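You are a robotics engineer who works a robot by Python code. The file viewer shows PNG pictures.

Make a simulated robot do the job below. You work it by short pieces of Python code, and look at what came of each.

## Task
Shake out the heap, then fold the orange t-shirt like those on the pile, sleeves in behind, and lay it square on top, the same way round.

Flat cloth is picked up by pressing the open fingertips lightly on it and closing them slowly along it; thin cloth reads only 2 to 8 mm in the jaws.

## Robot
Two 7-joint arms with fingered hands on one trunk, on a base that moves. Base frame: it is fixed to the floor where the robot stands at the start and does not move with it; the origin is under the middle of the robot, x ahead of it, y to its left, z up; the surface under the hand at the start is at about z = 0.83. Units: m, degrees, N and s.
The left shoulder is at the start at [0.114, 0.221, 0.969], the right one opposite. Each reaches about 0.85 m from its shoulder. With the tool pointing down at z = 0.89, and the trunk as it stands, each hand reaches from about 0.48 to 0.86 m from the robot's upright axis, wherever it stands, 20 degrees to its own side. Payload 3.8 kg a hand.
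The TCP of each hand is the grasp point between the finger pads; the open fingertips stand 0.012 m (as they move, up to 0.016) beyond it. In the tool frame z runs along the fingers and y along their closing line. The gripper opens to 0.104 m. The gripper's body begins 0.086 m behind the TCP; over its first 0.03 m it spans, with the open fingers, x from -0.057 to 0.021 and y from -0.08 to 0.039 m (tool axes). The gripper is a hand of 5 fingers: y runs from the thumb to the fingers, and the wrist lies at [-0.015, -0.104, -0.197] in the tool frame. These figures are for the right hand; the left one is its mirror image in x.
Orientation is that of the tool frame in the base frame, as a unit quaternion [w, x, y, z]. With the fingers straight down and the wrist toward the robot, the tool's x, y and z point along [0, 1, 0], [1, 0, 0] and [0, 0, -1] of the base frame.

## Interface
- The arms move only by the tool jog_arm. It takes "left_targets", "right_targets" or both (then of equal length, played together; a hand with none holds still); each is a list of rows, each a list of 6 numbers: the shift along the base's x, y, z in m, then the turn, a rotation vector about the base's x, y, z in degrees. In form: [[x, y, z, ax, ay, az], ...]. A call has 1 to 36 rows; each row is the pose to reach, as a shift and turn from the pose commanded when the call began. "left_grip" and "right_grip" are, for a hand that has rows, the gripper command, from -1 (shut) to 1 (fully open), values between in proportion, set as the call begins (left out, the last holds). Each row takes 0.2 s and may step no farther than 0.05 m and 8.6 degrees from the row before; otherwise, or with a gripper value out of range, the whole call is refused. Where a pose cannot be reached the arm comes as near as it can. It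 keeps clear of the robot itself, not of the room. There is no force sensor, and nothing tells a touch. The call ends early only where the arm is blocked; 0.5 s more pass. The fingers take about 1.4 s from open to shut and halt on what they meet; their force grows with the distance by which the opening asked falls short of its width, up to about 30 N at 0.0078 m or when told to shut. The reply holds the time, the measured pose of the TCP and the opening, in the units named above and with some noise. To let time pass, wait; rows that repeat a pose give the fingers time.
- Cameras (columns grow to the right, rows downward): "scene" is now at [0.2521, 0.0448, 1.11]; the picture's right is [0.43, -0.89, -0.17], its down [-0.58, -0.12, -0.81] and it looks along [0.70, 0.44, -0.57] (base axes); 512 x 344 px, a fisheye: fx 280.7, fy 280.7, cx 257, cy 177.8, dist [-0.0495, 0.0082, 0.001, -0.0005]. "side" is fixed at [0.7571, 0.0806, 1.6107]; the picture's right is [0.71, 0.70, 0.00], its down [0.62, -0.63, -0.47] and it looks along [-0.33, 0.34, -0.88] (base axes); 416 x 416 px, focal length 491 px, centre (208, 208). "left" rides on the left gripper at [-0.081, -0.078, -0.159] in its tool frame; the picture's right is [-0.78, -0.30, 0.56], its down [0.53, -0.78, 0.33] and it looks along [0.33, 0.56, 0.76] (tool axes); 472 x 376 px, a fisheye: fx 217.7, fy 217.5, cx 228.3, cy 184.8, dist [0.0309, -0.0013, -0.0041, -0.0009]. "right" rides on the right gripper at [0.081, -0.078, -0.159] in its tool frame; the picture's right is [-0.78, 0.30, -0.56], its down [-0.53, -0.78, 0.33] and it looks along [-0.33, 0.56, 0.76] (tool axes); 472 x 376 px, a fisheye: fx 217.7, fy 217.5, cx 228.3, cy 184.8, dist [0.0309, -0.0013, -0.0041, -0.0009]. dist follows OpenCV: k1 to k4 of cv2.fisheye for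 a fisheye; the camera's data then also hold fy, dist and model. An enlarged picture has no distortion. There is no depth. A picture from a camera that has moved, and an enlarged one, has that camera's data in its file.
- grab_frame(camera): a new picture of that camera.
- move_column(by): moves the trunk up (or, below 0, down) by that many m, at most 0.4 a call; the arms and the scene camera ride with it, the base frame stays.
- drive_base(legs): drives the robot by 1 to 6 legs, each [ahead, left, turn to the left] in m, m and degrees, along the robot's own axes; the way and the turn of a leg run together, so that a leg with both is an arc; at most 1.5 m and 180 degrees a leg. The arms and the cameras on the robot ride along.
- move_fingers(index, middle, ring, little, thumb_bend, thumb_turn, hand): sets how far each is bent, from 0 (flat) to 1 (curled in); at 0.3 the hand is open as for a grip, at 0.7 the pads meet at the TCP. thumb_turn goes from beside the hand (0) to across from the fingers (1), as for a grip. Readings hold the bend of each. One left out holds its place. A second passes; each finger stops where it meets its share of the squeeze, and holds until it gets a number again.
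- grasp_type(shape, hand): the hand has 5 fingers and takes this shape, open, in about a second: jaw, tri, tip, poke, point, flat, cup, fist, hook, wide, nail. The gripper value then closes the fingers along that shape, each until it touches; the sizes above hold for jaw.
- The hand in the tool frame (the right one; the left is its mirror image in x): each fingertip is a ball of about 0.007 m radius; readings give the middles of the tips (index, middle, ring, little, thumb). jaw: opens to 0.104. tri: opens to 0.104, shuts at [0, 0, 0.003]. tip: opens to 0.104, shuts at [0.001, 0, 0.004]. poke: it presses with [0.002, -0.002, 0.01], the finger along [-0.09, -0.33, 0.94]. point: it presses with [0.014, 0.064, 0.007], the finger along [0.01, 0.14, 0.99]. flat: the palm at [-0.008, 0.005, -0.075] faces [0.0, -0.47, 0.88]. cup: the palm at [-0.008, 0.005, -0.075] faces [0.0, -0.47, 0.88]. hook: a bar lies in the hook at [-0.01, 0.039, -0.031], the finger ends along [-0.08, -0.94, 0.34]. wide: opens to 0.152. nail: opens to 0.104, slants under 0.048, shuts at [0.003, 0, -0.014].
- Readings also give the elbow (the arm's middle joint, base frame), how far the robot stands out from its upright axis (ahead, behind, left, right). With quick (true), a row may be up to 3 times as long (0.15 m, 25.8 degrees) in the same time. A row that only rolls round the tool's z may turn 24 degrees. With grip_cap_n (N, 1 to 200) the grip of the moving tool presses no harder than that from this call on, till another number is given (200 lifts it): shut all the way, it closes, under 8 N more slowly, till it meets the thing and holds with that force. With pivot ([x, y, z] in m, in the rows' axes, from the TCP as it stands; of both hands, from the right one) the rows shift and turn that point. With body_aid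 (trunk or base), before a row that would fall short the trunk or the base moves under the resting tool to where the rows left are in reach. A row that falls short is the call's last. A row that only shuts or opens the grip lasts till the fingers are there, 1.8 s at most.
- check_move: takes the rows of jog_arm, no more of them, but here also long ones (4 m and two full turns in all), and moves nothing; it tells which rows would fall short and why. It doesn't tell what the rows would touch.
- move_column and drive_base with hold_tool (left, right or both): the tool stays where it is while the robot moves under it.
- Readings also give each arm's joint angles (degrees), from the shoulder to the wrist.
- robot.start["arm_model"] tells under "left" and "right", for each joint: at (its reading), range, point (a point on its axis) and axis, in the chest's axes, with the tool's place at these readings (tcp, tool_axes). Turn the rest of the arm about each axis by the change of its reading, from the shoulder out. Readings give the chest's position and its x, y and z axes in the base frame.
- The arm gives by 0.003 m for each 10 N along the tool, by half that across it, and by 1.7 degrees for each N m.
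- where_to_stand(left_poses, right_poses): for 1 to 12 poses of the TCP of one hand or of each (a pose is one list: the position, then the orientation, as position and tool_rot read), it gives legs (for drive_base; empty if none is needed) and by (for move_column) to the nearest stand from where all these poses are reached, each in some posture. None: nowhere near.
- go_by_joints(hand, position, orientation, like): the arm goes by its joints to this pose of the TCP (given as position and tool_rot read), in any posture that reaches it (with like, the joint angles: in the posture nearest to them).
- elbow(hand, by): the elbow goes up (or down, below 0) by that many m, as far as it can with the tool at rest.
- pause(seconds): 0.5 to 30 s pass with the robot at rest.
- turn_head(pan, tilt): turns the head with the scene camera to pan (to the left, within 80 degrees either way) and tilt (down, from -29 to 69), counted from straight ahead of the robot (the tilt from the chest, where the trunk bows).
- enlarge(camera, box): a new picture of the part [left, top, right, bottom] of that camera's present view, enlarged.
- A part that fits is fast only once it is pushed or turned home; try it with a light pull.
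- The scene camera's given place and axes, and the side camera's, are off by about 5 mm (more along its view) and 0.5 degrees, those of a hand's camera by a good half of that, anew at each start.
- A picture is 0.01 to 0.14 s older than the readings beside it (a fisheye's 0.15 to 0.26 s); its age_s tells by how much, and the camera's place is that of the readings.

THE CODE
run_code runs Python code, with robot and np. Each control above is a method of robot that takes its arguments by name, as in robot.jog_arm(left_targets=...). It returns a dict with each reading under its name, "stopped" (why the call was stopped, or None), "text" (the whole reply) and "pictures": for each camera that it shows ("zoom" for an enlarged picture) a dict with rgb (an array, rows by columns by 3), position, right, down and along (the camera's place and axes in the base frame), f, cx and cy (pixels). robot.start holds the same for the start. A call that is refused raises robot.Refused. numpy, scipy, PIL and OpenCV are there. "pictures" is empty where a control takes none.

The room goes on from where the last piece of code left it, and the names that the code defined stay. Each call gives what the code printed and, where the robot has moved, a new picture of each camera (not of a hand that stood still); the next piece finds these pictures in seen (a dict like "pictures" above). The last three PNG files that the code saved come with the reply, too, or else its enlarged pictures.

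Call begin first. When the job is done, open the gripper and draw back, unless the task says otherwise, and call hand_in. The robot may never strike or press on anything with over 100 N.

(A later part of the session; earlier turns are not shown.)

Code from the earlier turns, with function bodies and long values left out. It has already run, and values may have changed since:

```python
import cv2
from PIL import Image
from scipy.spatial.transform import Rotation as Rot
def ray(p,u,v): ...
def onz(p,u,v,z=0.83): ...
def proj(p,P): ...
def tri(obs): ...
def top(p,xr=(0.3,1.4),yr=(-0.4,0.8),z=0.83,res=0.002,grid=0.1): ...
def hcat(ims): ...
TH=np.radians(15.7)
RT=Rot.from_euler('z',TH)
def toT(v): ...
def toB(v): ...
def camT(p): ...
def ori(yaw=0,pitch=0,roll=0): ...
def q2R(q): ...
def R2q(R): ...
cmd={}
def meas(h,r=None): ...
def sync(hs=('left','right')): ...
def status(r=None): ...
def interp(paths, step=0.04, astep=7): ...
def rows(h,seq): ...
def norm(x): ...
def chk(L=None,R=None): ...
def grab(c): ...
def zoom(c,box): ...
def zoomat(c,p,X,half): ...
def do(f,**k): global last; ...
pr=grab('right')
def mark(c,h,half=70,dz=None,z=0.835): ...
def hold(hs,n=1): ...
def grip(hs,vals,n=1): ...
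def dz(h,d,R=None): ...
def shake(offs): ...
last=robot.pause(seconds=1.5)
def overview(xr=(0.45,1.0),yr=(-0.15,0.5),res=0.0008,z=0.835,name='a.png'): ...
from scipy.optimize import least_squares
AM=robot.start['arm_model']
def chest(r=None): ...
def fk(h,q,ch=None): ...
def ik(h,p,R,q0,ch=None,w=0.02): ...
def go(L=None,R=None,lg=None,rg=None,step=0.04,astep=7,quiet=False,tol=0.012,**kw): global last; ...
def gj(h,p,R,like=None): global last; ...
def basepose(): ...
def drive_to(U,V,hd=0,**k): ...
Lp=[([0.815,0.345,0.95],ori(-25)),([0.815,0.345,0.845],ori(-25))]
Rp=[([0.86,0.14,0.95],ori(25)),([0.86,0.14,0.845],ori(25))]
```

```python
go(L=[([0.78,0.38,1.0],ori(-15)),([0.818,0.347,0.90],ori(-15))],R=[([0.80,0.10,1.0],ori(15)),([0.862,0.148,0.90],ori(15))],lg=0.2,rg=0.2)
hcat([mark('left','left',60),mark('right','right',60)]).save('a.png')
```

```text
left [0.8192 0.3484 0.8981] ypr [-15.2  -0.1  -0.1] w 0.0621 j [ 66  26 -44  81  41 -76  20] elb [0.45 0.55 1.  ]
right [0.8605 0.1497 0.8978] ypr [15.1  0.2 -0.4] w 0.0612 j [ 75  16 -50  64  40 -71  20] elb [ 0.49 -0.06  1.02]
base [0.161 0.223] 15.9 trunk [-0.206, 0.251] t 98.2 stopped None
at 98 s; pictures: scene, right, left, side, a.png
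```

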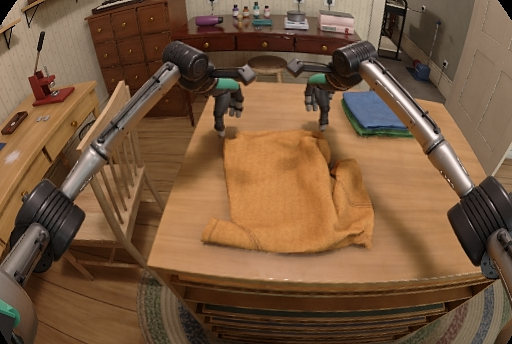

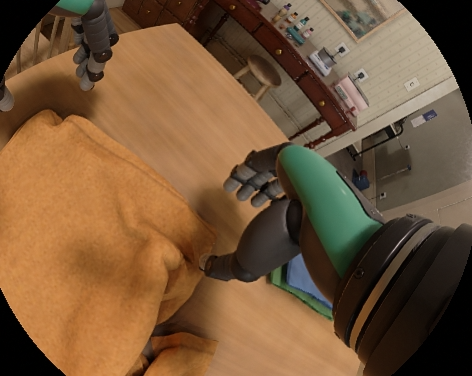

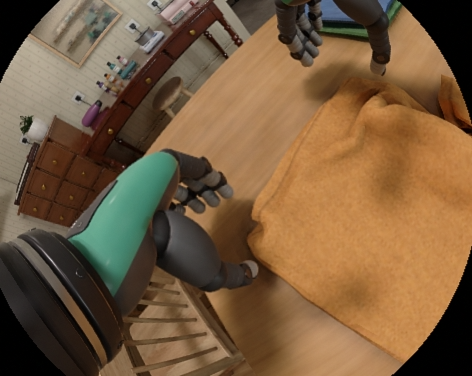

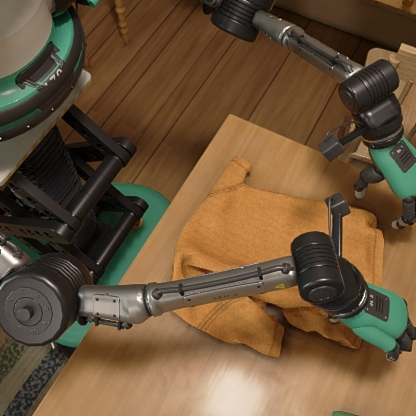

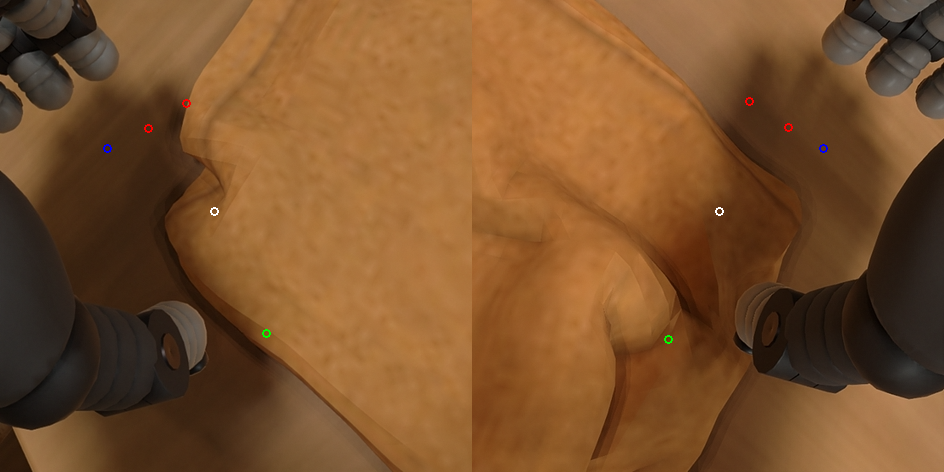

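```python
def pinch(L=None,R=None,zp=0.842,g0=None,lift=0.05):
    t={h:x for h,x in(('left',L),('right',R)) if x is not None}
    K=lambda z:{('L' if h=='left' else 'R'):([x[0],x[1],z],x[2]) for h,x in t.items()}
    G={} if g0 is None else {('lg' if h=='left' else 'rg'):g0 for h in t}
    go(**K(zp+0.025),**G,quiet=True)
    go(**K(zp),step=0.005,quiet=True); print('down',{h:np.round(meas(h)[0],4) for h in t})
    w=max(last[h+'_grip_width'] for h in t); g=w/0.052-1
    grip(list(t),[x for x in (0.4,0.1,-0.2,-0.5,-0.75) if x<g-0.1]+[-1,-1])
    print({h:last[h+'_bend'] for h in t})
    if lift: go(**K(zp+lift),step=0.012)
pinch(L=(0.826,0.343,ori(-15,-2)),R=(0.866,0.148,ori(15,-2)),g0=0.05,lift=0.06)
```

```text
down {'left': array([0.828 , 0.3429, 0.8424]), 'right': array([0.8657, 0.1475, 0.8437])}
{'left': 0.0018, 'right': 0.0011}
{'left': [0.65, 0.7, 0.71, 0.71, 0.7, 1.0], 'right': [0.68, 0.68, 0.71, 0.71, 0.69, 1.0]}
left [0.8265 0.3425 0.9006] ypr [-15.1  -2.1  -0.3] w 0.0009 j [ 69  23 -45  76  42 -77  18] elb [0.46 0.54 1.01]
right [0.8673 0.1461 0.8987] ypr [15.  -1.8  0.2] w 0.0003 j [ 77  14 -51  59  43 -71  18] elb [ 0.49 -0.05  1.03]
base [0.161 0.223] 15.9 trunk [-0.206, 0.251] t 107.7 stopped None
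at 108 s; pictures: scene, right, left, side
```

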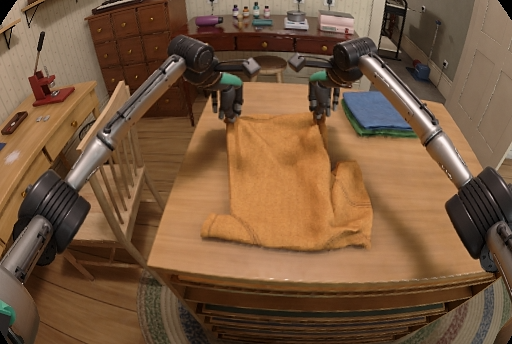

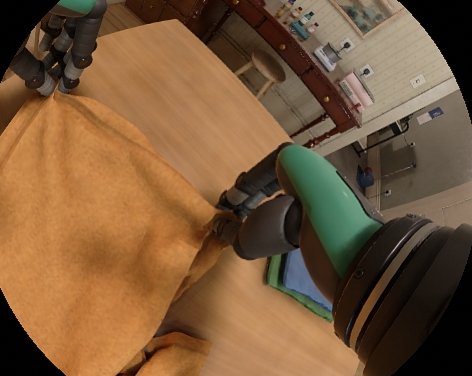

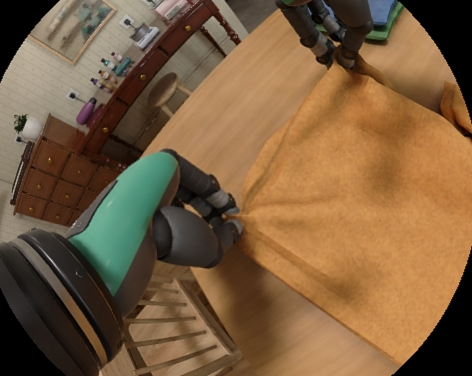

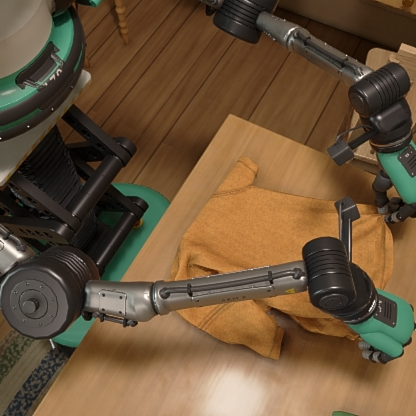

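```python
Lp=[([0.80,0.335,1.05],ori(-12,15)),([0.76,0.335,1.30],ori(-12,35))]; Rp=[([0.81,0.125,1.05],ori(12,15)),([0.76,0.115,1.30],ori(12,35))]
c=chk(L=Lp,R=Rp)
go(L=Lp,R=Rp,step=0.03)
do('turn_head',pan=0,tilt=12)
ps=grab('scene'); z2=zoomat('scene',ps,[0.76,0.22,1.1],130)
```

```text
every row is in reach
left fingertips at the last pose, as now bent (base frame): [[0.654, 0.524, 1.301], [0.647, 0.54, 1.299], [0.642, 0.555, 1.298], [0.635, 0.571, 1.31], [0.641, 0.526, 1.298]]
right fingertips at the last pose, as now bent (base frame): [[0.707, 0.327, 1.299], [0.714, 0.311, 1.299], [0.713, 0.293, 1.297], [0.716, 0.276, 1.308], [0.697, 0.316, 1.294]]
left [0.7611 0.334  1.2995] ypr [-12.   34.6  -0.3] w 0.0005 j [ 95  26 -32  98  39 -90  29] elb [0.48 0.56 1.13]
right [0.7603 0.1155 1.2976] ypr [12.  35.1  0.2] w 0.0003 j [ 96  27 -35  99  40 -89  32] elb [ 0.49 -0.12  1.13]
base [0.161 0.223] 15.9 trunk [-0.206, 0.251] t 111.3 stopped None
left [0.7612 0.3337 1.2996] ypr [-12.   34.6  -0.3] w 0.0005 j [ 95  26 -32  98  39 -90  29] elb [0.48 0.56 1.13]
right [0.7614 0.1156 1.2971] ypr [12.  35.1  0.2] w 0.0003 j [ 96  28 -35  99  40 -89  32] elb [ 0.49 -0.12  1.13]
base [0.161 0.223] 15.9 trunk [-0.206, 0.251] t 112.6 stopped None
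at 113 s; pictures: scene, right, left, side, 138_zoom.png
```

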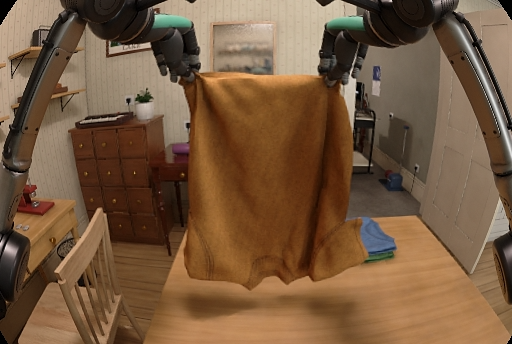

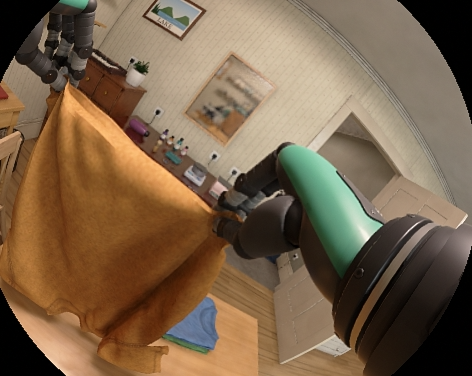

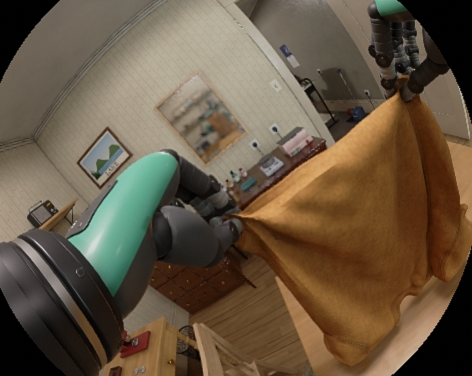

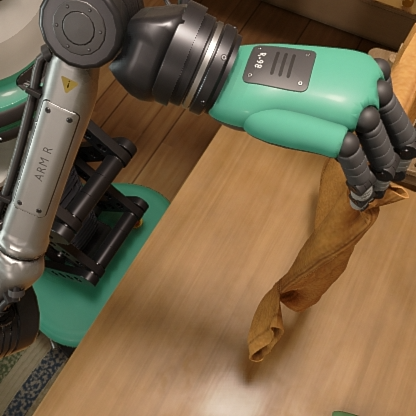

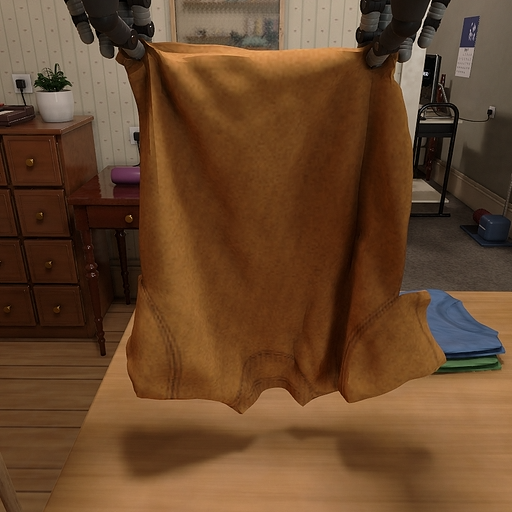

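```python
sync()
go(L=([0.76,0.345,1.33],ori(-12,35)),R=([0.76,0.125,1.33],ori(12,35)),quiet=True)
shake([[0.04,0,0.05],[-0.04,0,-0.04],[0.04,0,0.05],[-0.04,0,-0.04],[0.04,0,0.05],[-0.04,0,-0.04],[0,0,0],[0,0,0]])
last=robot.pause(seconds=2)
ps=grab('scene'); z2=zoomat('scene',ps,[0.76,0.22,1.12],130)
```

```text
left [0.762  0.3457 1.325 ] ypr [-11.6  35.1  -0.1] w 0.0 j [ 98  25 -31  94  40 -90  27] elb [0.49 0.55 1.15]
right [0.7611 0.1235 1.3277] ypr [12.1 35.1 -0.3] w 0.0003 j [102  24 -36  93  40 -90  31] elb [ 0.49 -0.1   1.16]
base [0.161 0.223] 15.9 trunk [-0.206, 0.251] t 119.8 stopped None
at 122 s; pictures: scene, right, left, side, 144_zoom.png
```

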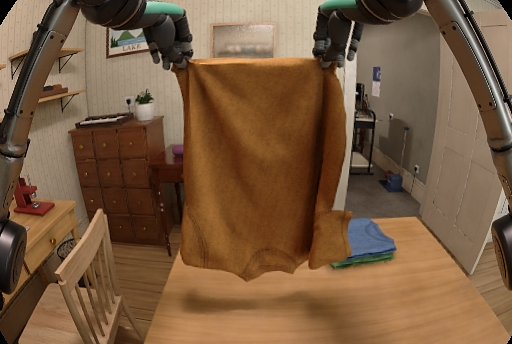

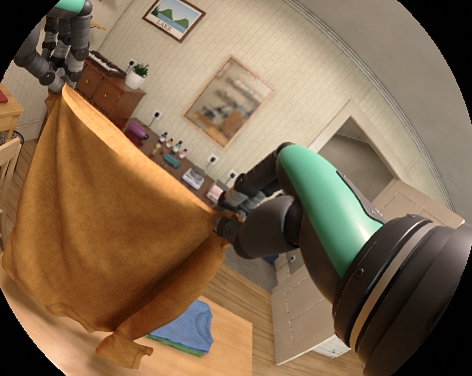

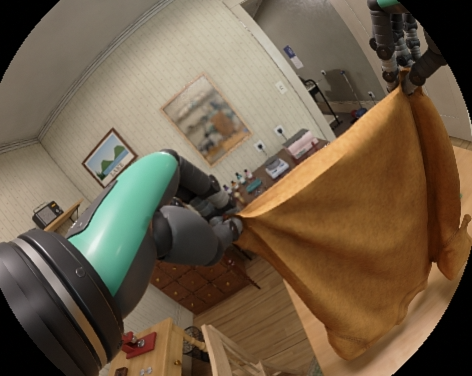

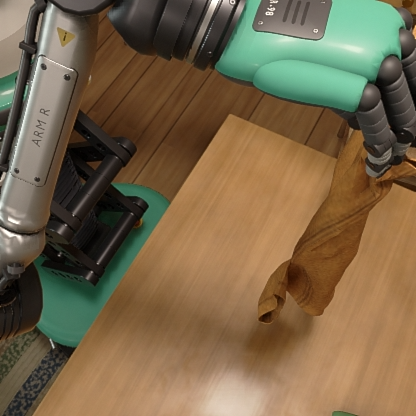

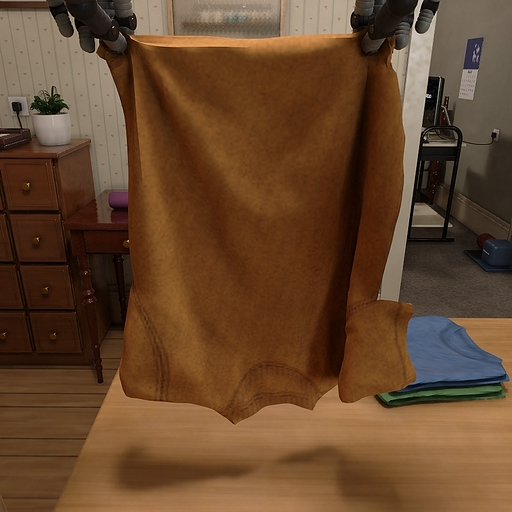

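```python
def pair(U,V,z,p,sep=0.218,y=12): return ([U,V+sep/2,z],ori(-y,p)),([U,V-sep/2,z],ori(y,p))
wp=[pair(0.92,0.27,1.28,40),pair(0.92,0.27,1.205,40),pair(0.87,0.27,1.15,35),pair(0.78,0.26,1.06,30),pair(0.70,0.25,0.98,20),pair(0.64,0.245,0.92,10)]
Lp=[w[0] for w in wp]; Rp=[w[1] for w in wp]
c=chk(L=Lp,R=Rp)
if 'every row' in c['text']:
    go(L=Lp,R=Rp,step=0.025)
    do('turn_head',pan=0,tilt=38)
```

```text
every row is in reach
left fingertips at the last pose, as now bent (base frame): [[0.532, 0.51, 0.916], [0.525, 0.526, 0.916], [0.519, 0.542, 0.918], [0.517, 0.558, 0.931], [0.519, 0.513, 0.918]]
right fingertips at the last pose, as now bent (base frame): [[0.583, 0.314, 0.916], [0.59, 0.299, 0.917], [0.59, 0.28, 0.921], [0.598, 0.265, 0.933], [0.574, 0.304, 0.919]]
left [0.6394 0.3562 0.9177] ypr [-11.8  10.3   0.2] w 0.0 j [ 40  49 -35 135  31 -83  44] elb [0.34 0.65 0.96]
right [0.6389 0.1348 0.9209] ypr [11.9 10.2 -0.4] w 0.0003 j [ 52  44 -48 133  28 -87  52] elb [ 0.39 -0.18  0.98]
base [0.161 0.223] 15.9 trunk [-0.206, 0.251] t 131.8 stopped None
left [0.637  0.3571 0.9188] ypr [-11.8  10.3   0.1] w 0.0 j [ 40  49 -35 135  31 -83  44] elb [0.34 0.65 0.96]
right [0.6378 0.1353 0.9212] ypr [11.8 10.  -0.4] w 0.0003 j [ 52  44 -48 132  28 -87  52] elb [ 0.39 -0.18  0.98]
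base [0.161 0.223] 15.9 trunk [-0.206, 0.251] t 133.2 stopped None
at 133 s; pictures: scene, right, left, side
```

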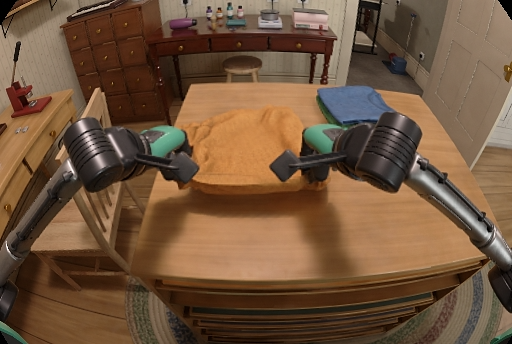

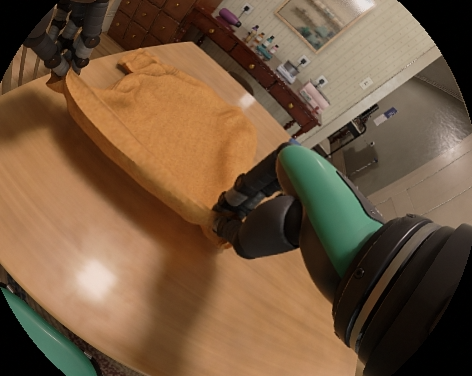

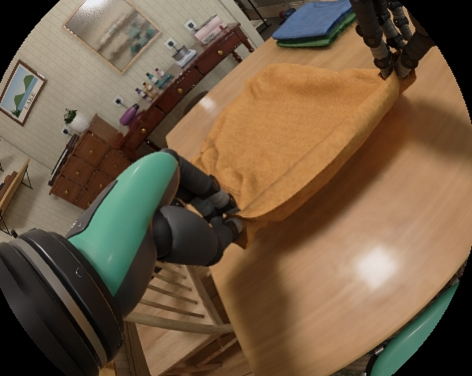

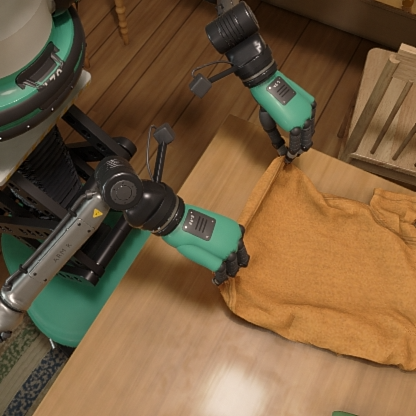

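```python
w=pair(0.635,0.24,0.895,5); go(L=w[0],R=w[1],step=0.015,quiet=True)
drive_to(0.07,0.22)
w=pair(0.535,0.235,0.856,0); go(L=w[0],R=w[1],step=0.012)
grip(['left','right'],[0.0],2)
go(L=[dz('left',[-0.005,0,0.07]),([0.55,0.50,1.1],ori(-20,10))],R=[dz('right',[-0.005,0,0.07]),([0.55,-0.08,1.1],ori(20,10))],step=0.03)
zs=overview(xr=(0.45,1.0),yr=(-0.1,0.55))
zd=grab('side'); top(zd,(0.45,1.0),(-0.1,0.55),0.835,0.0008,0.05).save('b.png')
```

```text
left [0.547  0.3427 0.8947] ypr [-12.5   5.    0. ] w 0.0 j [ 43  46 -38 131  33 -85  43] elb [0.27 0.64 0.96]
right [0.5467 0.127  0.8947] ypr [12.2  5.   0.1] w 0.0003 j [ 52  44 -49 130  32 -86  51] elb [ 0.29 -0.19  0.97]
base [0.071 0.218] 15.9 trunk [-0.205, 0.251] t 135.9 stopped None
left [0.5368 0.3447 0.8567] ypr [-12.1   0.1   0.1] w 0.0 j [ 40  46 -41 129  32 -85  44] elb [0.25 0.64 0.95]
right [0.5333 0.1262 0.8573] ypr [11.8  0.2 -0. ] w 0.0003 j [ 49  44 -51 128  32 -86  51] elb [ 0.29 -0.19  0.96]
base [0.071 0.218] 15.9 trunk [-0.205, 0.251] t 137.3 stopped None
{'left': 0.052, 'right': 0.0512}
left [0.5503 0.498  1.1009] ypr [-19.9  10.1  -0.1] w 0.052 j [ 51  60  -2 121  74 -92  16] elb [0.25 0.69 1.04]
right [ 0.5493 -0.0796  1.1003] ypr [19.7  9.9  0.1] w 0.0512 j [ 49  74  -5 120  83 -81  16] elb [ 0.2  -0.28  1.08]
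base [0.071 0.218] 15.9 trunk [-0.205, 0.251] t 142.2 stopped None
at 142 s; pictures: scene, right, left, side, a.png, b.png
```

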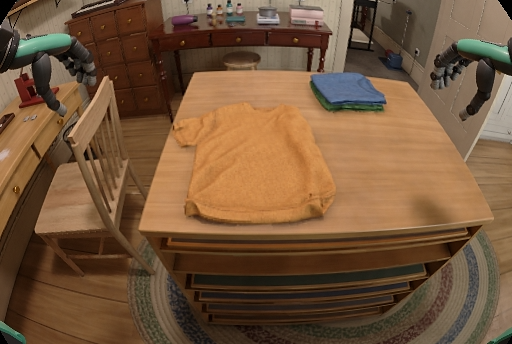

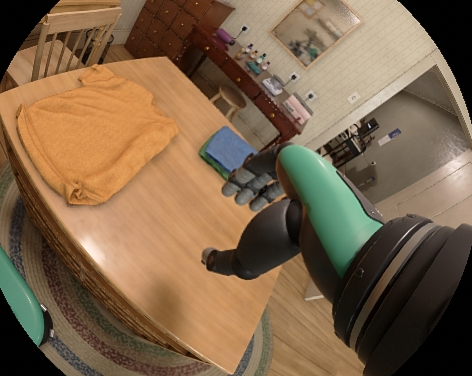

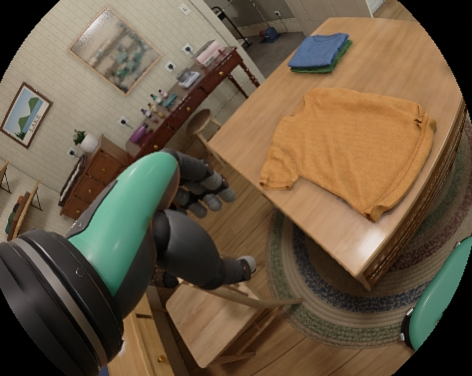

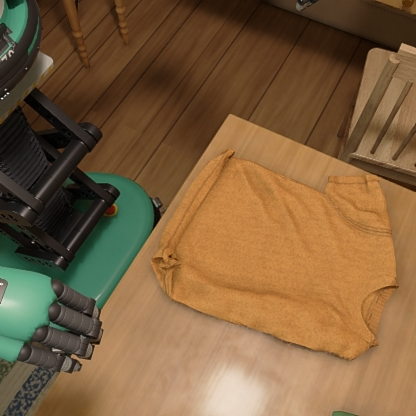

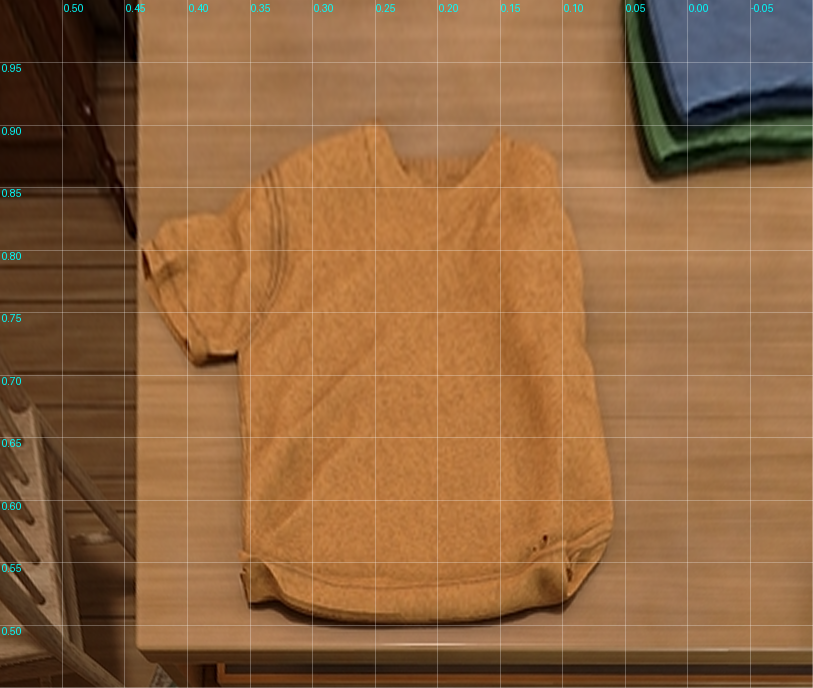

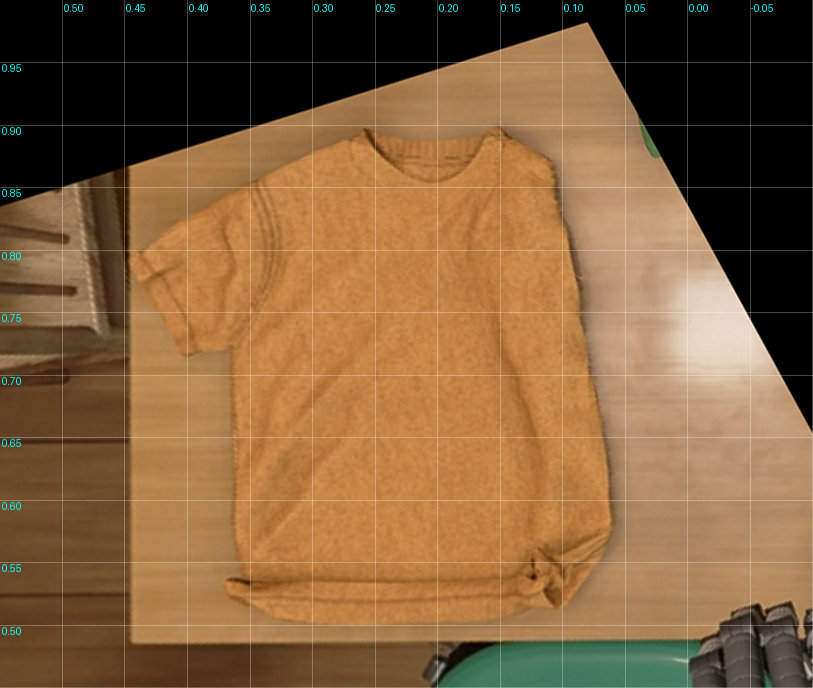

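```python
ps=grab('side'); a=zoomat('side',ps,[0.87,0.2,0.835],45); b=zoomat('side',ps,[0.54,0.12,0.835],45); c=zoomat('side',ps,[0.54,0.32,0.835],45)
hcat([Image.fromarray(x['rgb']) for x in(a,b,c)]).save('a.png')
go(R=[([0.7,0.0,1.05],ori(30,10)),([0.86,0.10,0.95],ori(45,0))])
pr=grab('right'); a=zoomat('right',pr,[0.87,0.2,0.835],60); 
ps=grab('scene'); b=zoomat('scene',ps,[0.87,0.2,0.835],35); hcat([Image.fromarray(x['rgb']) for x in(a,b)]).save('b.png')
```

```text
STOPPED/SHORT None 0.048868467373593696
left [0.5507 0.4975 1.1007] ypr [-19.9  10.   -0. ] w 0.052 j [ 51  60  -3 121  74 -92  16] elb [0.25 0.69 1.04]
right [0.8227 0.0776 0.9722] ypr [41.6  2.4 -0.5] w 0.0512 j [ 97   6 -40  15  65 -68 -40] elb [ 0.42 -0.01  1.14]
base [0.071 0.218] 15.9 trunk [-0.205, 0.251] t 144.8 stopped None
Traceback (most recent call last):
  File "code26", line 4, in <module>
    go(R=[([0.7,0.0,1.05],ori(30,10)),([0.86,0.10,0.95],ori(45,0))])
    ~~^^^^^^^^^^^^^^^^^^^^^^^^^^^^^^^^^^^^^^^^^^^^^^^^^^^^^^^^^^^^^^
  File "code17", line 39, in go
    print('STOPPED/SHORT',last['stopped'],err); sync(list(seq)); status(); raise RuntimeError('stopped')
                                                                           ^^^^^^^^^^^^^^^^^^^^^^^^^^^^^
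RuntimeError: stopped
at 145 s; pictures: scene, right, side, a.png
```

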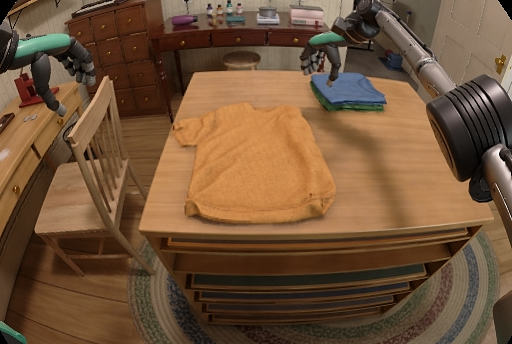

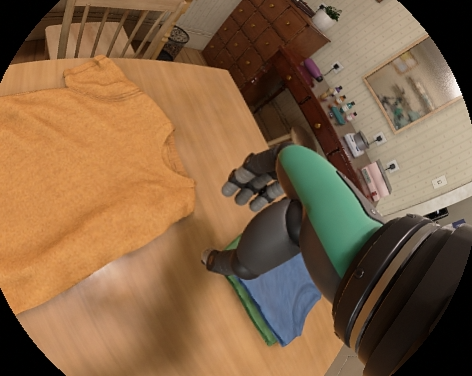

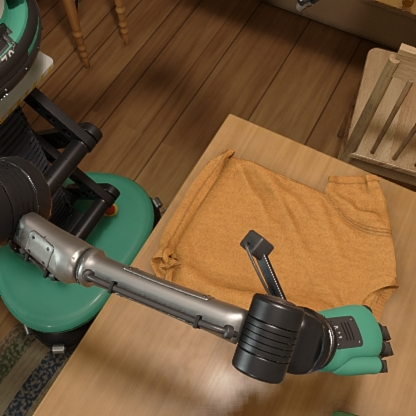

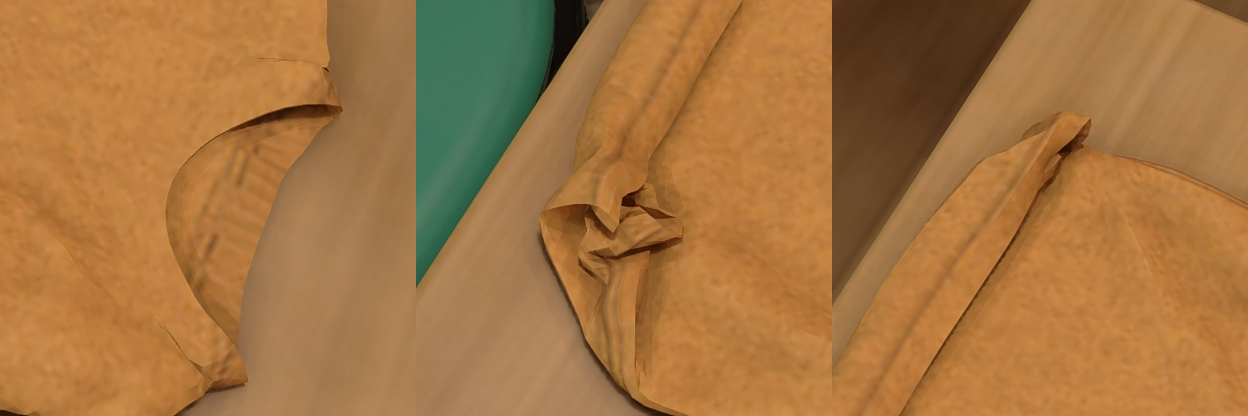

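```python
go(R=([0.70,0.05,1.0],ori(30,5)),L=([0.55,0.40,1.1],ori(-20,10)))
drive_to(0.17,0.22)
go(R=([0.90,0.11,0.92],ori(30,0)))
pr=grab('right'); a=zoomat('right',pr,[0.87,0.2,0.835],55); 
ps=grab('scene'); b=zoomat('scene',ps,[0.87,0.2,0.835],35); hcat([Image.fromarray(x['rgb']) for x in(a,b)]).save('b.png')
b=zoomat('scene',ps,[1.0,-0.14,0.865],30); Image.fromarray(b['rgb']).save('c.png')
```

```text
left [0.5501 0.3999 1.1021] ypr [-19.9  10.   -0. ] w 0.052 j [ 66  50 -21 126  65 -98  31] elb [0.3  0.66 1.04]
right [0.699  0.0489 1.0008] ypr [29.8  5.   0.2] w 0.0512 j [ 73  40 -41  91  63 -77   6] elb [ 0.35 -0.17  1.04]
base [0.071 0.218] 15.9 trunk [-0.205, 0.251] t 147.1 stopped None
left [0.6487 0.402  1.1003] ypr [-19.8  10.1  -0.1] w 0.052 j [ 66  50 -21 126  65 -98  31] elb [0.41 0.66 1.04]
right [0.7994 0.0523 1.0006] ypr [29.8  5.   0.2] w 0.0512 j [ 73  40 -41  91  63 -77   6] elb [ 0.45 -0.17  1.04]
base [0.167 0.224] 16.0 trunk [-0.205, 0.252] t 149.0 stopped None
left [0.6482 0.4028 1.1008] ypr [-19.8  10.1  -0.1] w 0.052 j [ 66  50 -21 126  65 -98  31] elb [0.41 0.66 1.04]
right [0.8992 0.1106 0.92  ] ypr [30.3 -0.1  0.2] w 0.0512 j [ 83  15 -48  47  58 -67  -9] elb [ 0.51 -0.05  1.06]
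base [0.167 0.224] 16.0 trunk [-0.205, 0.252] t 150.3 stopped None
at 150 s; pictures: scene, right, left, side, b.png, c.png
```

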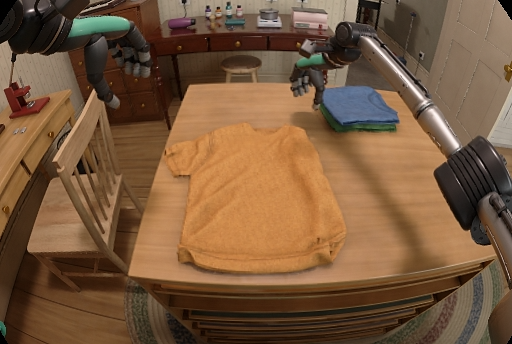

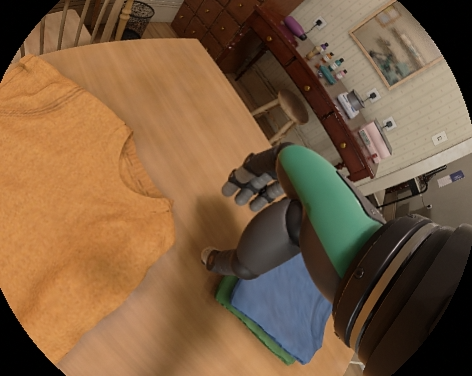

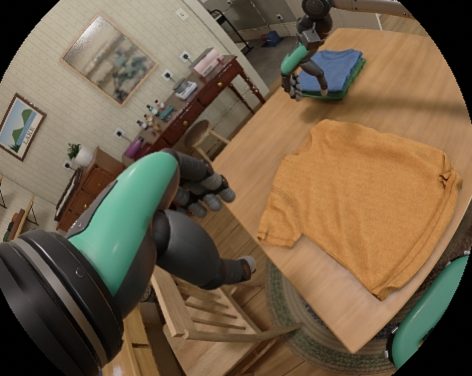

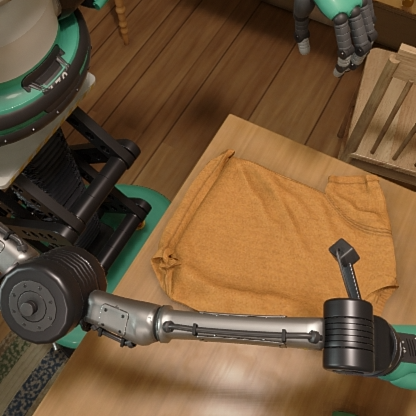

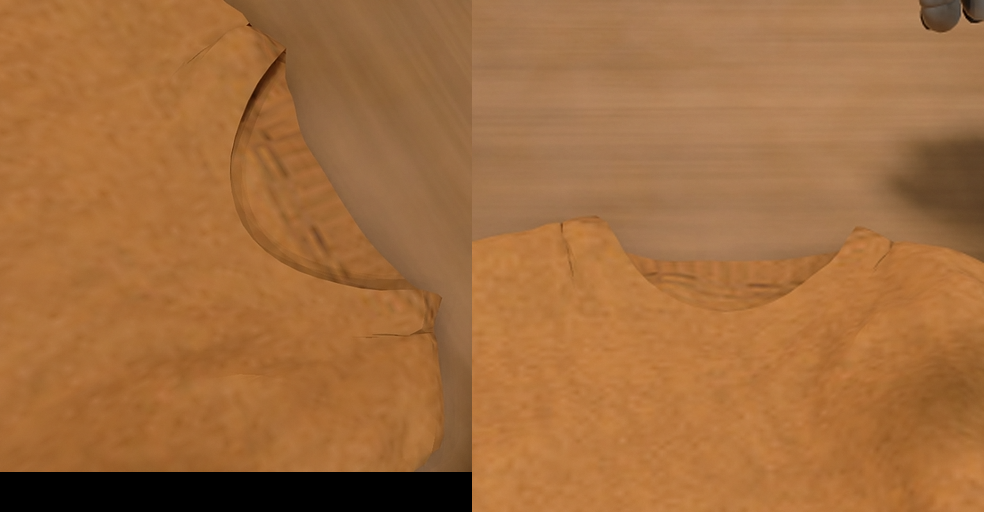

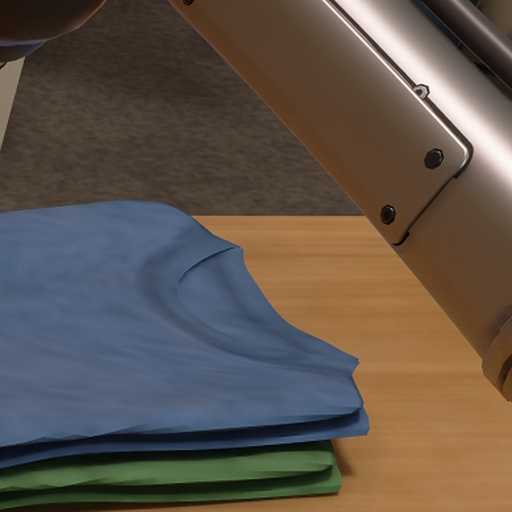

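```python
ps=grab('scene'); pl=grab('left')
print('chair',tri([(ps,94,90),(pl,163,333)]),tri([(ps,50,160),(pl,172,338)]))
a=zoom('scene',[0,60,160,220]); b=zoom('left',[130,240,310,376])
hcat([Image.fromarray(a['rgb']),Image.fromarray(b['rgb'])]).save('a.png'); za,zb=a,b
def chest_at(U,V,hd=0):
    c,C=chest(); b=basepose(); Rz=Rot.from_euler('z',hd-b[2],degrees=True).as_matrix()
    return Rz@(c-np.r_[b[:2],0])+[U,V,0],Rz@C
qn=[60,50,-35,100,55,-75,20]
for bU,bV in[(0.12,0.22),(0.16,0.22)]:
  ch=chest_at(bU,bV)
  for h,U,y in[('left',0.55,-90),('left',0.55,-65),('right',0.83,90),('right',0.83,60),('left',0.83,-90),('left',0.83,-60),('right',0.55,90),('right',0.55,65)]:
    o=[]
    for V in(0.36,0.2,0.05):
        q,e,a=ik(h,np.array([U,V,0.845]),ori(y),qn,ch); o.append((round(e,3),np.round(q).astype(int).tolist()))
    print(bU,h,U,y,o)
```

```text
chair (array([0.57520906, 0.42868338, 1.14766999]), [array([-20.6, -10.4]), array([ 48. , -24.8])]) (array([0.72184329, 0.73814629, 0.88825681]), [array([-2. , -0.1]), array([ 1.7, -1.7])])
0.12 left 0.55 -90 [(np.float64(0.0), [60, 61, -59, 113, 99, -67, -49]), (np.float64(0.0), [71, 37, -71, 108, 85, -64, -27]), (np.float64(0.0), [77, 11, -79, 89, 78, -60, -17])]
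0.12 left 0.55 -65 [(np.float64(0.0), [54, 67, -55, 123, 82, -56, -17]), (np.float64(0.0), [70, 40, -73, 117, 63, -61, 8]), (np.float64(0.0), [78, 13, -82, 98, 57, -61, 21])]
0.12 right 0.83 90 [(np.float64(0.047), [89, -17, -67, 11, 97, -56, -73]), (np.float64(0.025), [89, -4, -55, 11, 90, -71, -83]), (np.float64(0.022), [90, 9, -64, 11, 101, -79, -94])]
0.12 right 0.83 60 [(np.float64(0.026), [88, -19, -64, 11, 82, -47, -40]), (np.float64(0.002), [88, -5, -59, 12, 86, -60, -54]), (np.float64(0.0), [84, 14, -50, 24, 83, -69, -61])]
0.12 left 0.83 -90 [(np.float64(0.021), [90, 8, -63, 11, 100, -78, -92]), (np.float64(0.028), [89, -6, -62, 11, 95, -68, -81]), (np.float64(0.051), [89, -18, -75, 11, 104, -54, -72])]
0.12 left 0.83 -60 [(np.float64(0.0), [83, 14, -53, 28, 84, -68, -57]), (np.float64(0.004), [89, -7, -61, 11, 86, -58, -51]), (np.float64(0.031), [88, -20, -72, 11, 88, -45, -38])]
0.12 right 0.55 90 [(np.float64(0.0), [76, 15, -78, 92, 79, -61, -18]), (np.float64(0.0), [69, 42, -69, 109, 87, -64, -31]), (np.float64(0.0), [58, 63, -56, 112, 101, -68, -52])]
0.12 right 0.55 65 [(np.float64(0.0), [76, 17, -81, 102, 57, -61, 19]), (np.float64(0.0), [68, 46, -70, 119, 66, -60, 4]), (np.float64(0.0), [51, 69, -51, 122, 86, -56, -22])]
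0.16 left 0.55 -90 [(np.float64(0.0), [55, 67, -55, 122, 98, -65, -46]), (np.float64(0.0), [69, 40, -72, 116, 81, -62, -21]), (np.float64(0.0), [76, 13, -80, 98, 74, -60, -10])]
0.16 left 0.55 -65 [(np.float64(0.0), [48, 73, -51, 131, 80, -54, -14]), (np.float64(0.0), [68, 43, -74, 125, 59, -62, 15]), (np.float64(0.0), [77, 14, -84, 106, 53, -63, 28])]
0.16 right 0.83 90 [(np.float64(0.029), [89, -18, -68, 11, 98, -61, -71]), (np.float64(0.007), [89, -4, -56, 11, 90, -76, -82]), (np.float64(0.005), [89, 9, -58, 11, 95, -85, -93])]
0.16 right 0.83 60 [(np.float64(0.007), [89, -19, -70, 11, 87, -52, -38]), (np.float64(0.0), [80, 13, -65, 50, 82, -61, -33]), (np.float64(0.0), [76, 29, -56, 54, 87, -67, -46])]
0.16 left 0.83 -90 [(np.float64(0.003), [89, 8, -57, 12, 94, -84, -91]), (np.float64(0.01), [89, -7, -64, 11, 98, -73, -80]), (np.float64(0.033), [89, -19, -73, 11, 102, -58, -70])]
0.16 left 0.83 -60 [(np.float64(0.0), [76, 28, -57, 55, 86, -66, -44]), (np.float64(0.0), [82, 9, -67, 47, 81, -59, -31]), (np.float64(0.011), [89, -21, -75, 11, 90, -49, -36])]
0.16 right 0.55 90 [(np.float64(0.0), [75, 17, -79, 101, 74, -61, -11]), (np.float64(0.0), [68, 46, -70, 118, 84, -63, -26]), (np.float64(0.0), [52, 69, -52, 121, 100, -66, -50])]
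0.16 right 0.55 65 [(np.float64(0.0), [76, 18, -83, 109, 53, -63, 26]), (np.float64(0.0), [66, 49, -71, 128, 62, -60, 10]), (np.float64(0.0), [42, 76, -46, 130, 84, -53, -19])]
at 150 s; pictures: a.png
```

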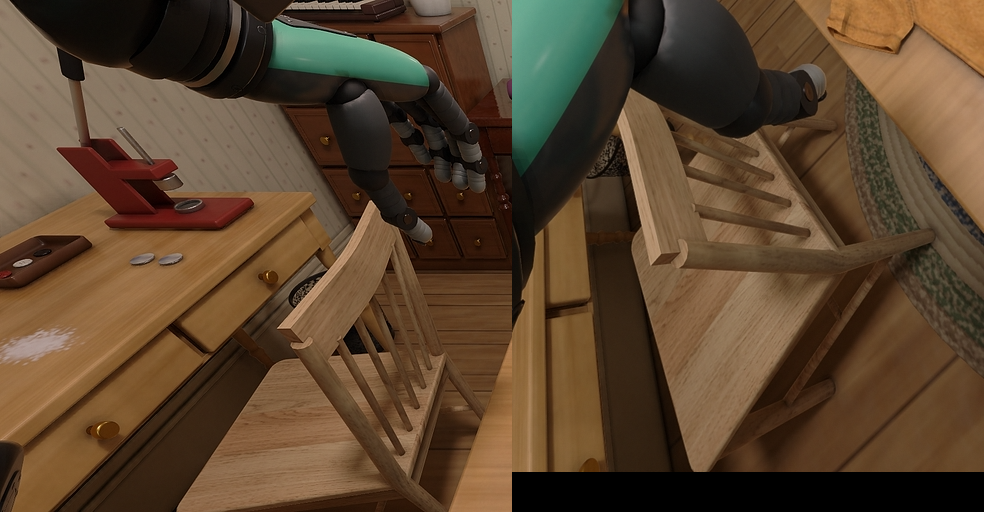

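```python
go(R=([0.72,-0.05,1.1],ori(20,10)),L=([0.65,0.45,1.1],ori(-30,10)),quiet=True)
pr=grab('right'); pl=grab('left'); sd=grab('side')
hcat([top(p,(-0.1,0.7),(-0.25,0.7),0.17,0.002,0.1) for p in(pr,pl,sd)]).save('a.png')
print(basepose())
for bU,bV,hd in[(0.12,0.30,20),(0.14,0.28,15),(0.12,0.26,25)]:
  ch=chest_at(bU,bV,hd)
  for h,pts in[('left',[([0.535,0.355,0.845],ori(-75)),([0.535,0.40,1.26],ori(-60,30)),([0.525,0.05,0.86],ori(-75))]),('right',[([0.805,0.41,0.845],ori(45)),([0.805,0.40,1.31],ori(45,30)),([0.79,0.0,0.87],ori(45))])]:
    o=[]
    for p,R in pts:
        q,e,a=ik(h,np.array(p),R,qn,ch); o.append((round(float(e),3),np.round(q).astype(int).tolist()))
    print(bU,bV,hd,h,o)
```

```text
[0.16711549 0.22424465 0.3       ]
0.12 0.3 20 left [(0.0, [73, 26, -75, 103, 82, -64, -24]), (0.0, [97, 31, -42, 102, 105, -70, -3]), (0.008, [84, -23, -90, 70, 75, -52, -2])]
0.12 0.3 20 right [(0.0, [69, 27, -52, 70, 52, -63, 7]), (0.0, [114, 32, -55, 68, 73, -68, 11]), (0.0, [29, 72, -11, 79, 92, -65, -36])]
0.14 0.28 15 left [(0.0, [70, 38, -73, 113, 81, -63, -22]), (0.0, [94, 41, -36, 110, 108, -71, -1]), (0.0, [82, -15, -88, 80, 70, -57, 5])]
0.14 0.28 15 right [(0.0, [73, 19, -59, 66, 53, -61, 10]), (0.0, [115, 23, -57, 66, 72, -66, 13]), (0.0, [42, 69, -26, 84, 89, -64, -30])]
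0.12 0.26 25 left [(0.0, [74, 24, -75, 99, 87, -65, -32]), (0.0, [97, 28, -41, 97, 109, -72, -11]), (0.003, [84, -23, -90, 71, 79, -53, -7])]
0.12 0.26 25 right [(0.0, [67, 28, -49, 71, 48, -65, 10]), (0.0, [114, 34, -57, 70, 69, -68, 15]), (0.0, [5, 74, 11, 87, 91, -62, -29])]
at 152 s; pictures: scene, right, left, side, a.png
```

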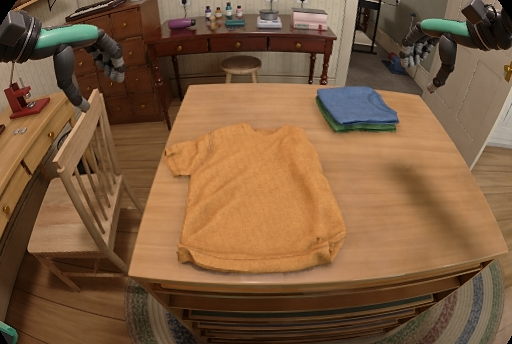

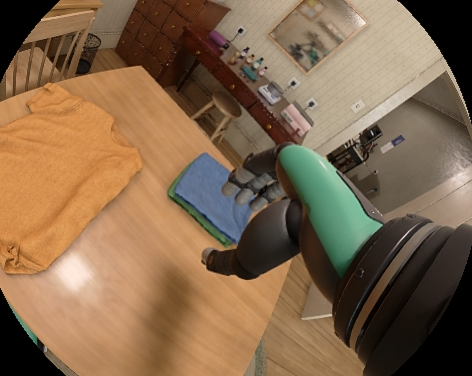

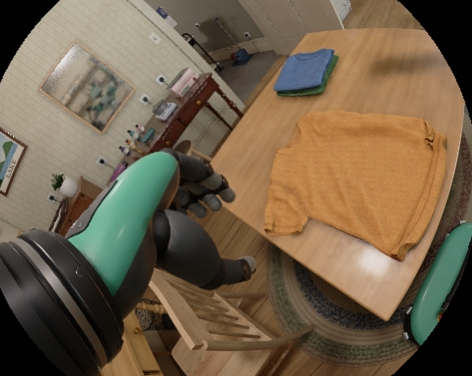

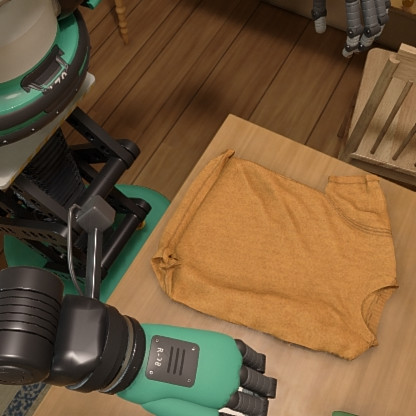

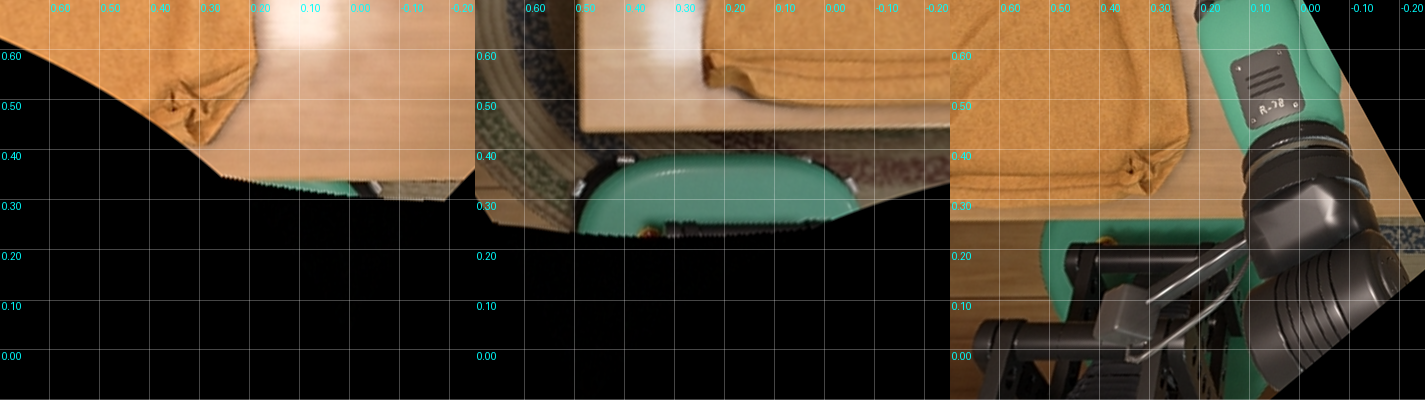

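```python
drive_to(0.15,0.25,12)
Lp=[([0.58,0.42,1.0],ori(-50,5)),([0.54,0.352,0.90],ori(-75,-2))]; Rp=[([0.78,0.2,1.05],ori(35,5)),([0.806,0.398,0.90],ori(42,-2))]
c=chk(L=Lp,R=Rp)
go(L=Lp,R=Rp,lg=0.15,rg=0.15)
hcat([mark('left','left',60),mark('right','right',60)]).save('a.png')
```

```text
left [0.5716 0.5681 1.1016] ypr [-18.2   9.9   0.1] w 0.052 j [ 58  56 -11 121  76 -92  13] elb [0.25 0.74 1.03]
right [0.7433 0.0935 1.1008] ypr [32.2 10.3  0.1] w 0.0512 j [ 70  60 -26 108  73 -84  14] elb [ 0.45 -0.17  1.07]
base [0.151 0.244] 27.6 trunk [-0.205, 0.251] t 154.2 stopped None
every row is in reach
left fingertips at the last pose, as now bent (base frame): [[0.436, 0.454, 0.895], [0.451, 0.463, 0.895], [0.465, 0.471, 0.899], [0.479, 0.476, 0.911], [0.407, 0.515, 0.898]]
right fingertips at the last pose, as now bent (base frame): [[0.68, 0.633, 0.894], [0.694, 0.624, 0.894], [0.708, 0.616, 0.897], [0.723, 0.609, 0.91], [0.649, 0.573, 0.897]]
left [0.5414 0.3523 0.8998] ypr [-75.   -1.9   0. ] w 0.0596 j [ 53  34 -43 118  75 -87 -23] elb [0.32 0.65 0.95]
right [0.8042 0.3982 0.8986] ypr [41.8 -2.  -0.1] w 0.0587 j [ 78   8 -54  60  48 -70  11] elb [0.53 0.08 1.03]
base [0.151 0.244] 27.6 trunk [-0.205, 0.251] t 157.3 stopped None
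at 157 s; pictures: scene, right, left, side, a.png
```

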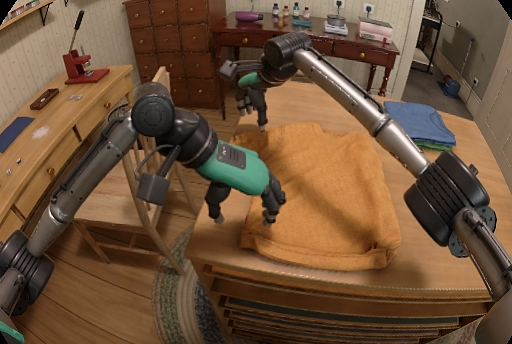

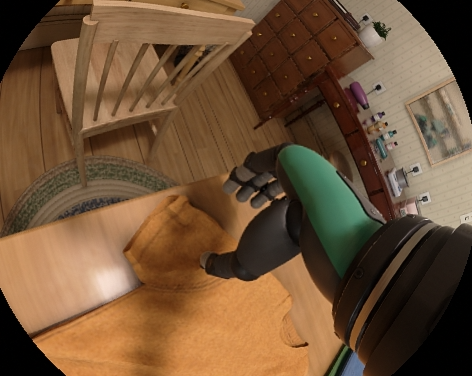

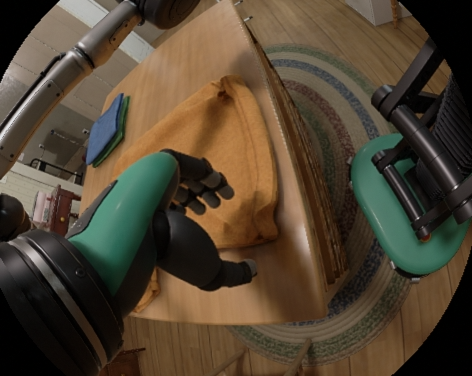

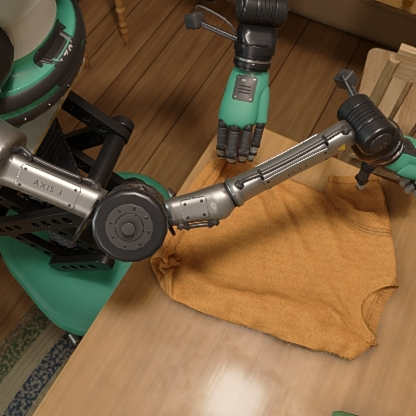

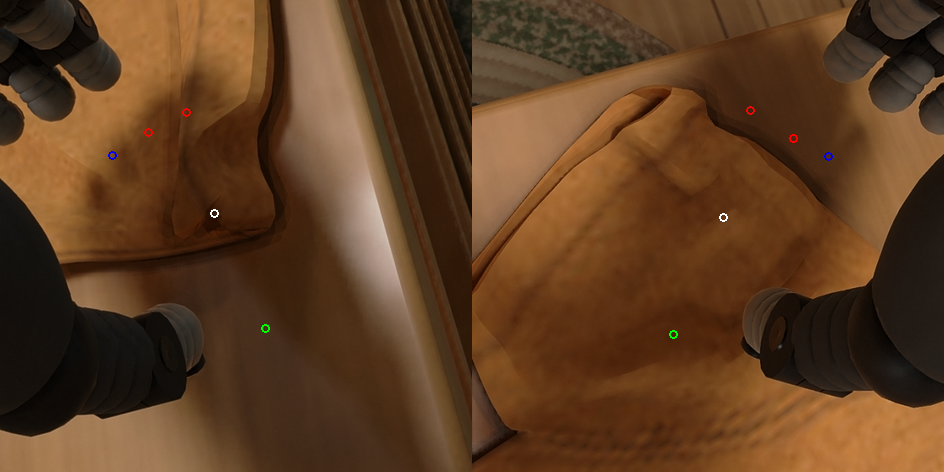

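```python
pinch(L=(0.556,0.349,ori(-80,-2)),R=(0.811,0.403,ori(42,-2)),lift=0.06)
```

```text
down {'left': array([0.5578, 0.3499, 0.8454]), 'right': array([0.8111, 0.4026, 0.8438])}
{'left': 0.0024, 'right': 0.0015}
{'left': [0.69, 0.7, 0.71, 0.71, 0.7, 1.0], 'right': [0.68, 0.7, 0.71, 0.71, 0.71, 1.0]}
left [0.5564 0.3494 0.9016] ypr [-79.7  -1.9  -0. ] w 0.0023 j [ 55  31 -44 112  78 -88 -29] elb [0.33 0.64 0.96]
right [0.8101 0.4039 0.9002] ypr [41.8 -2.1  0.1] w 0.0009 j [ 79   6 -54  56  48 -69  10] elb [0.53 0.09 1.04]
base [0.151 0.244] 27.6 trunk [-0.205, 0.251] t 167.7 stopped None
at 168 s; pictures: scene, right, left, side
```

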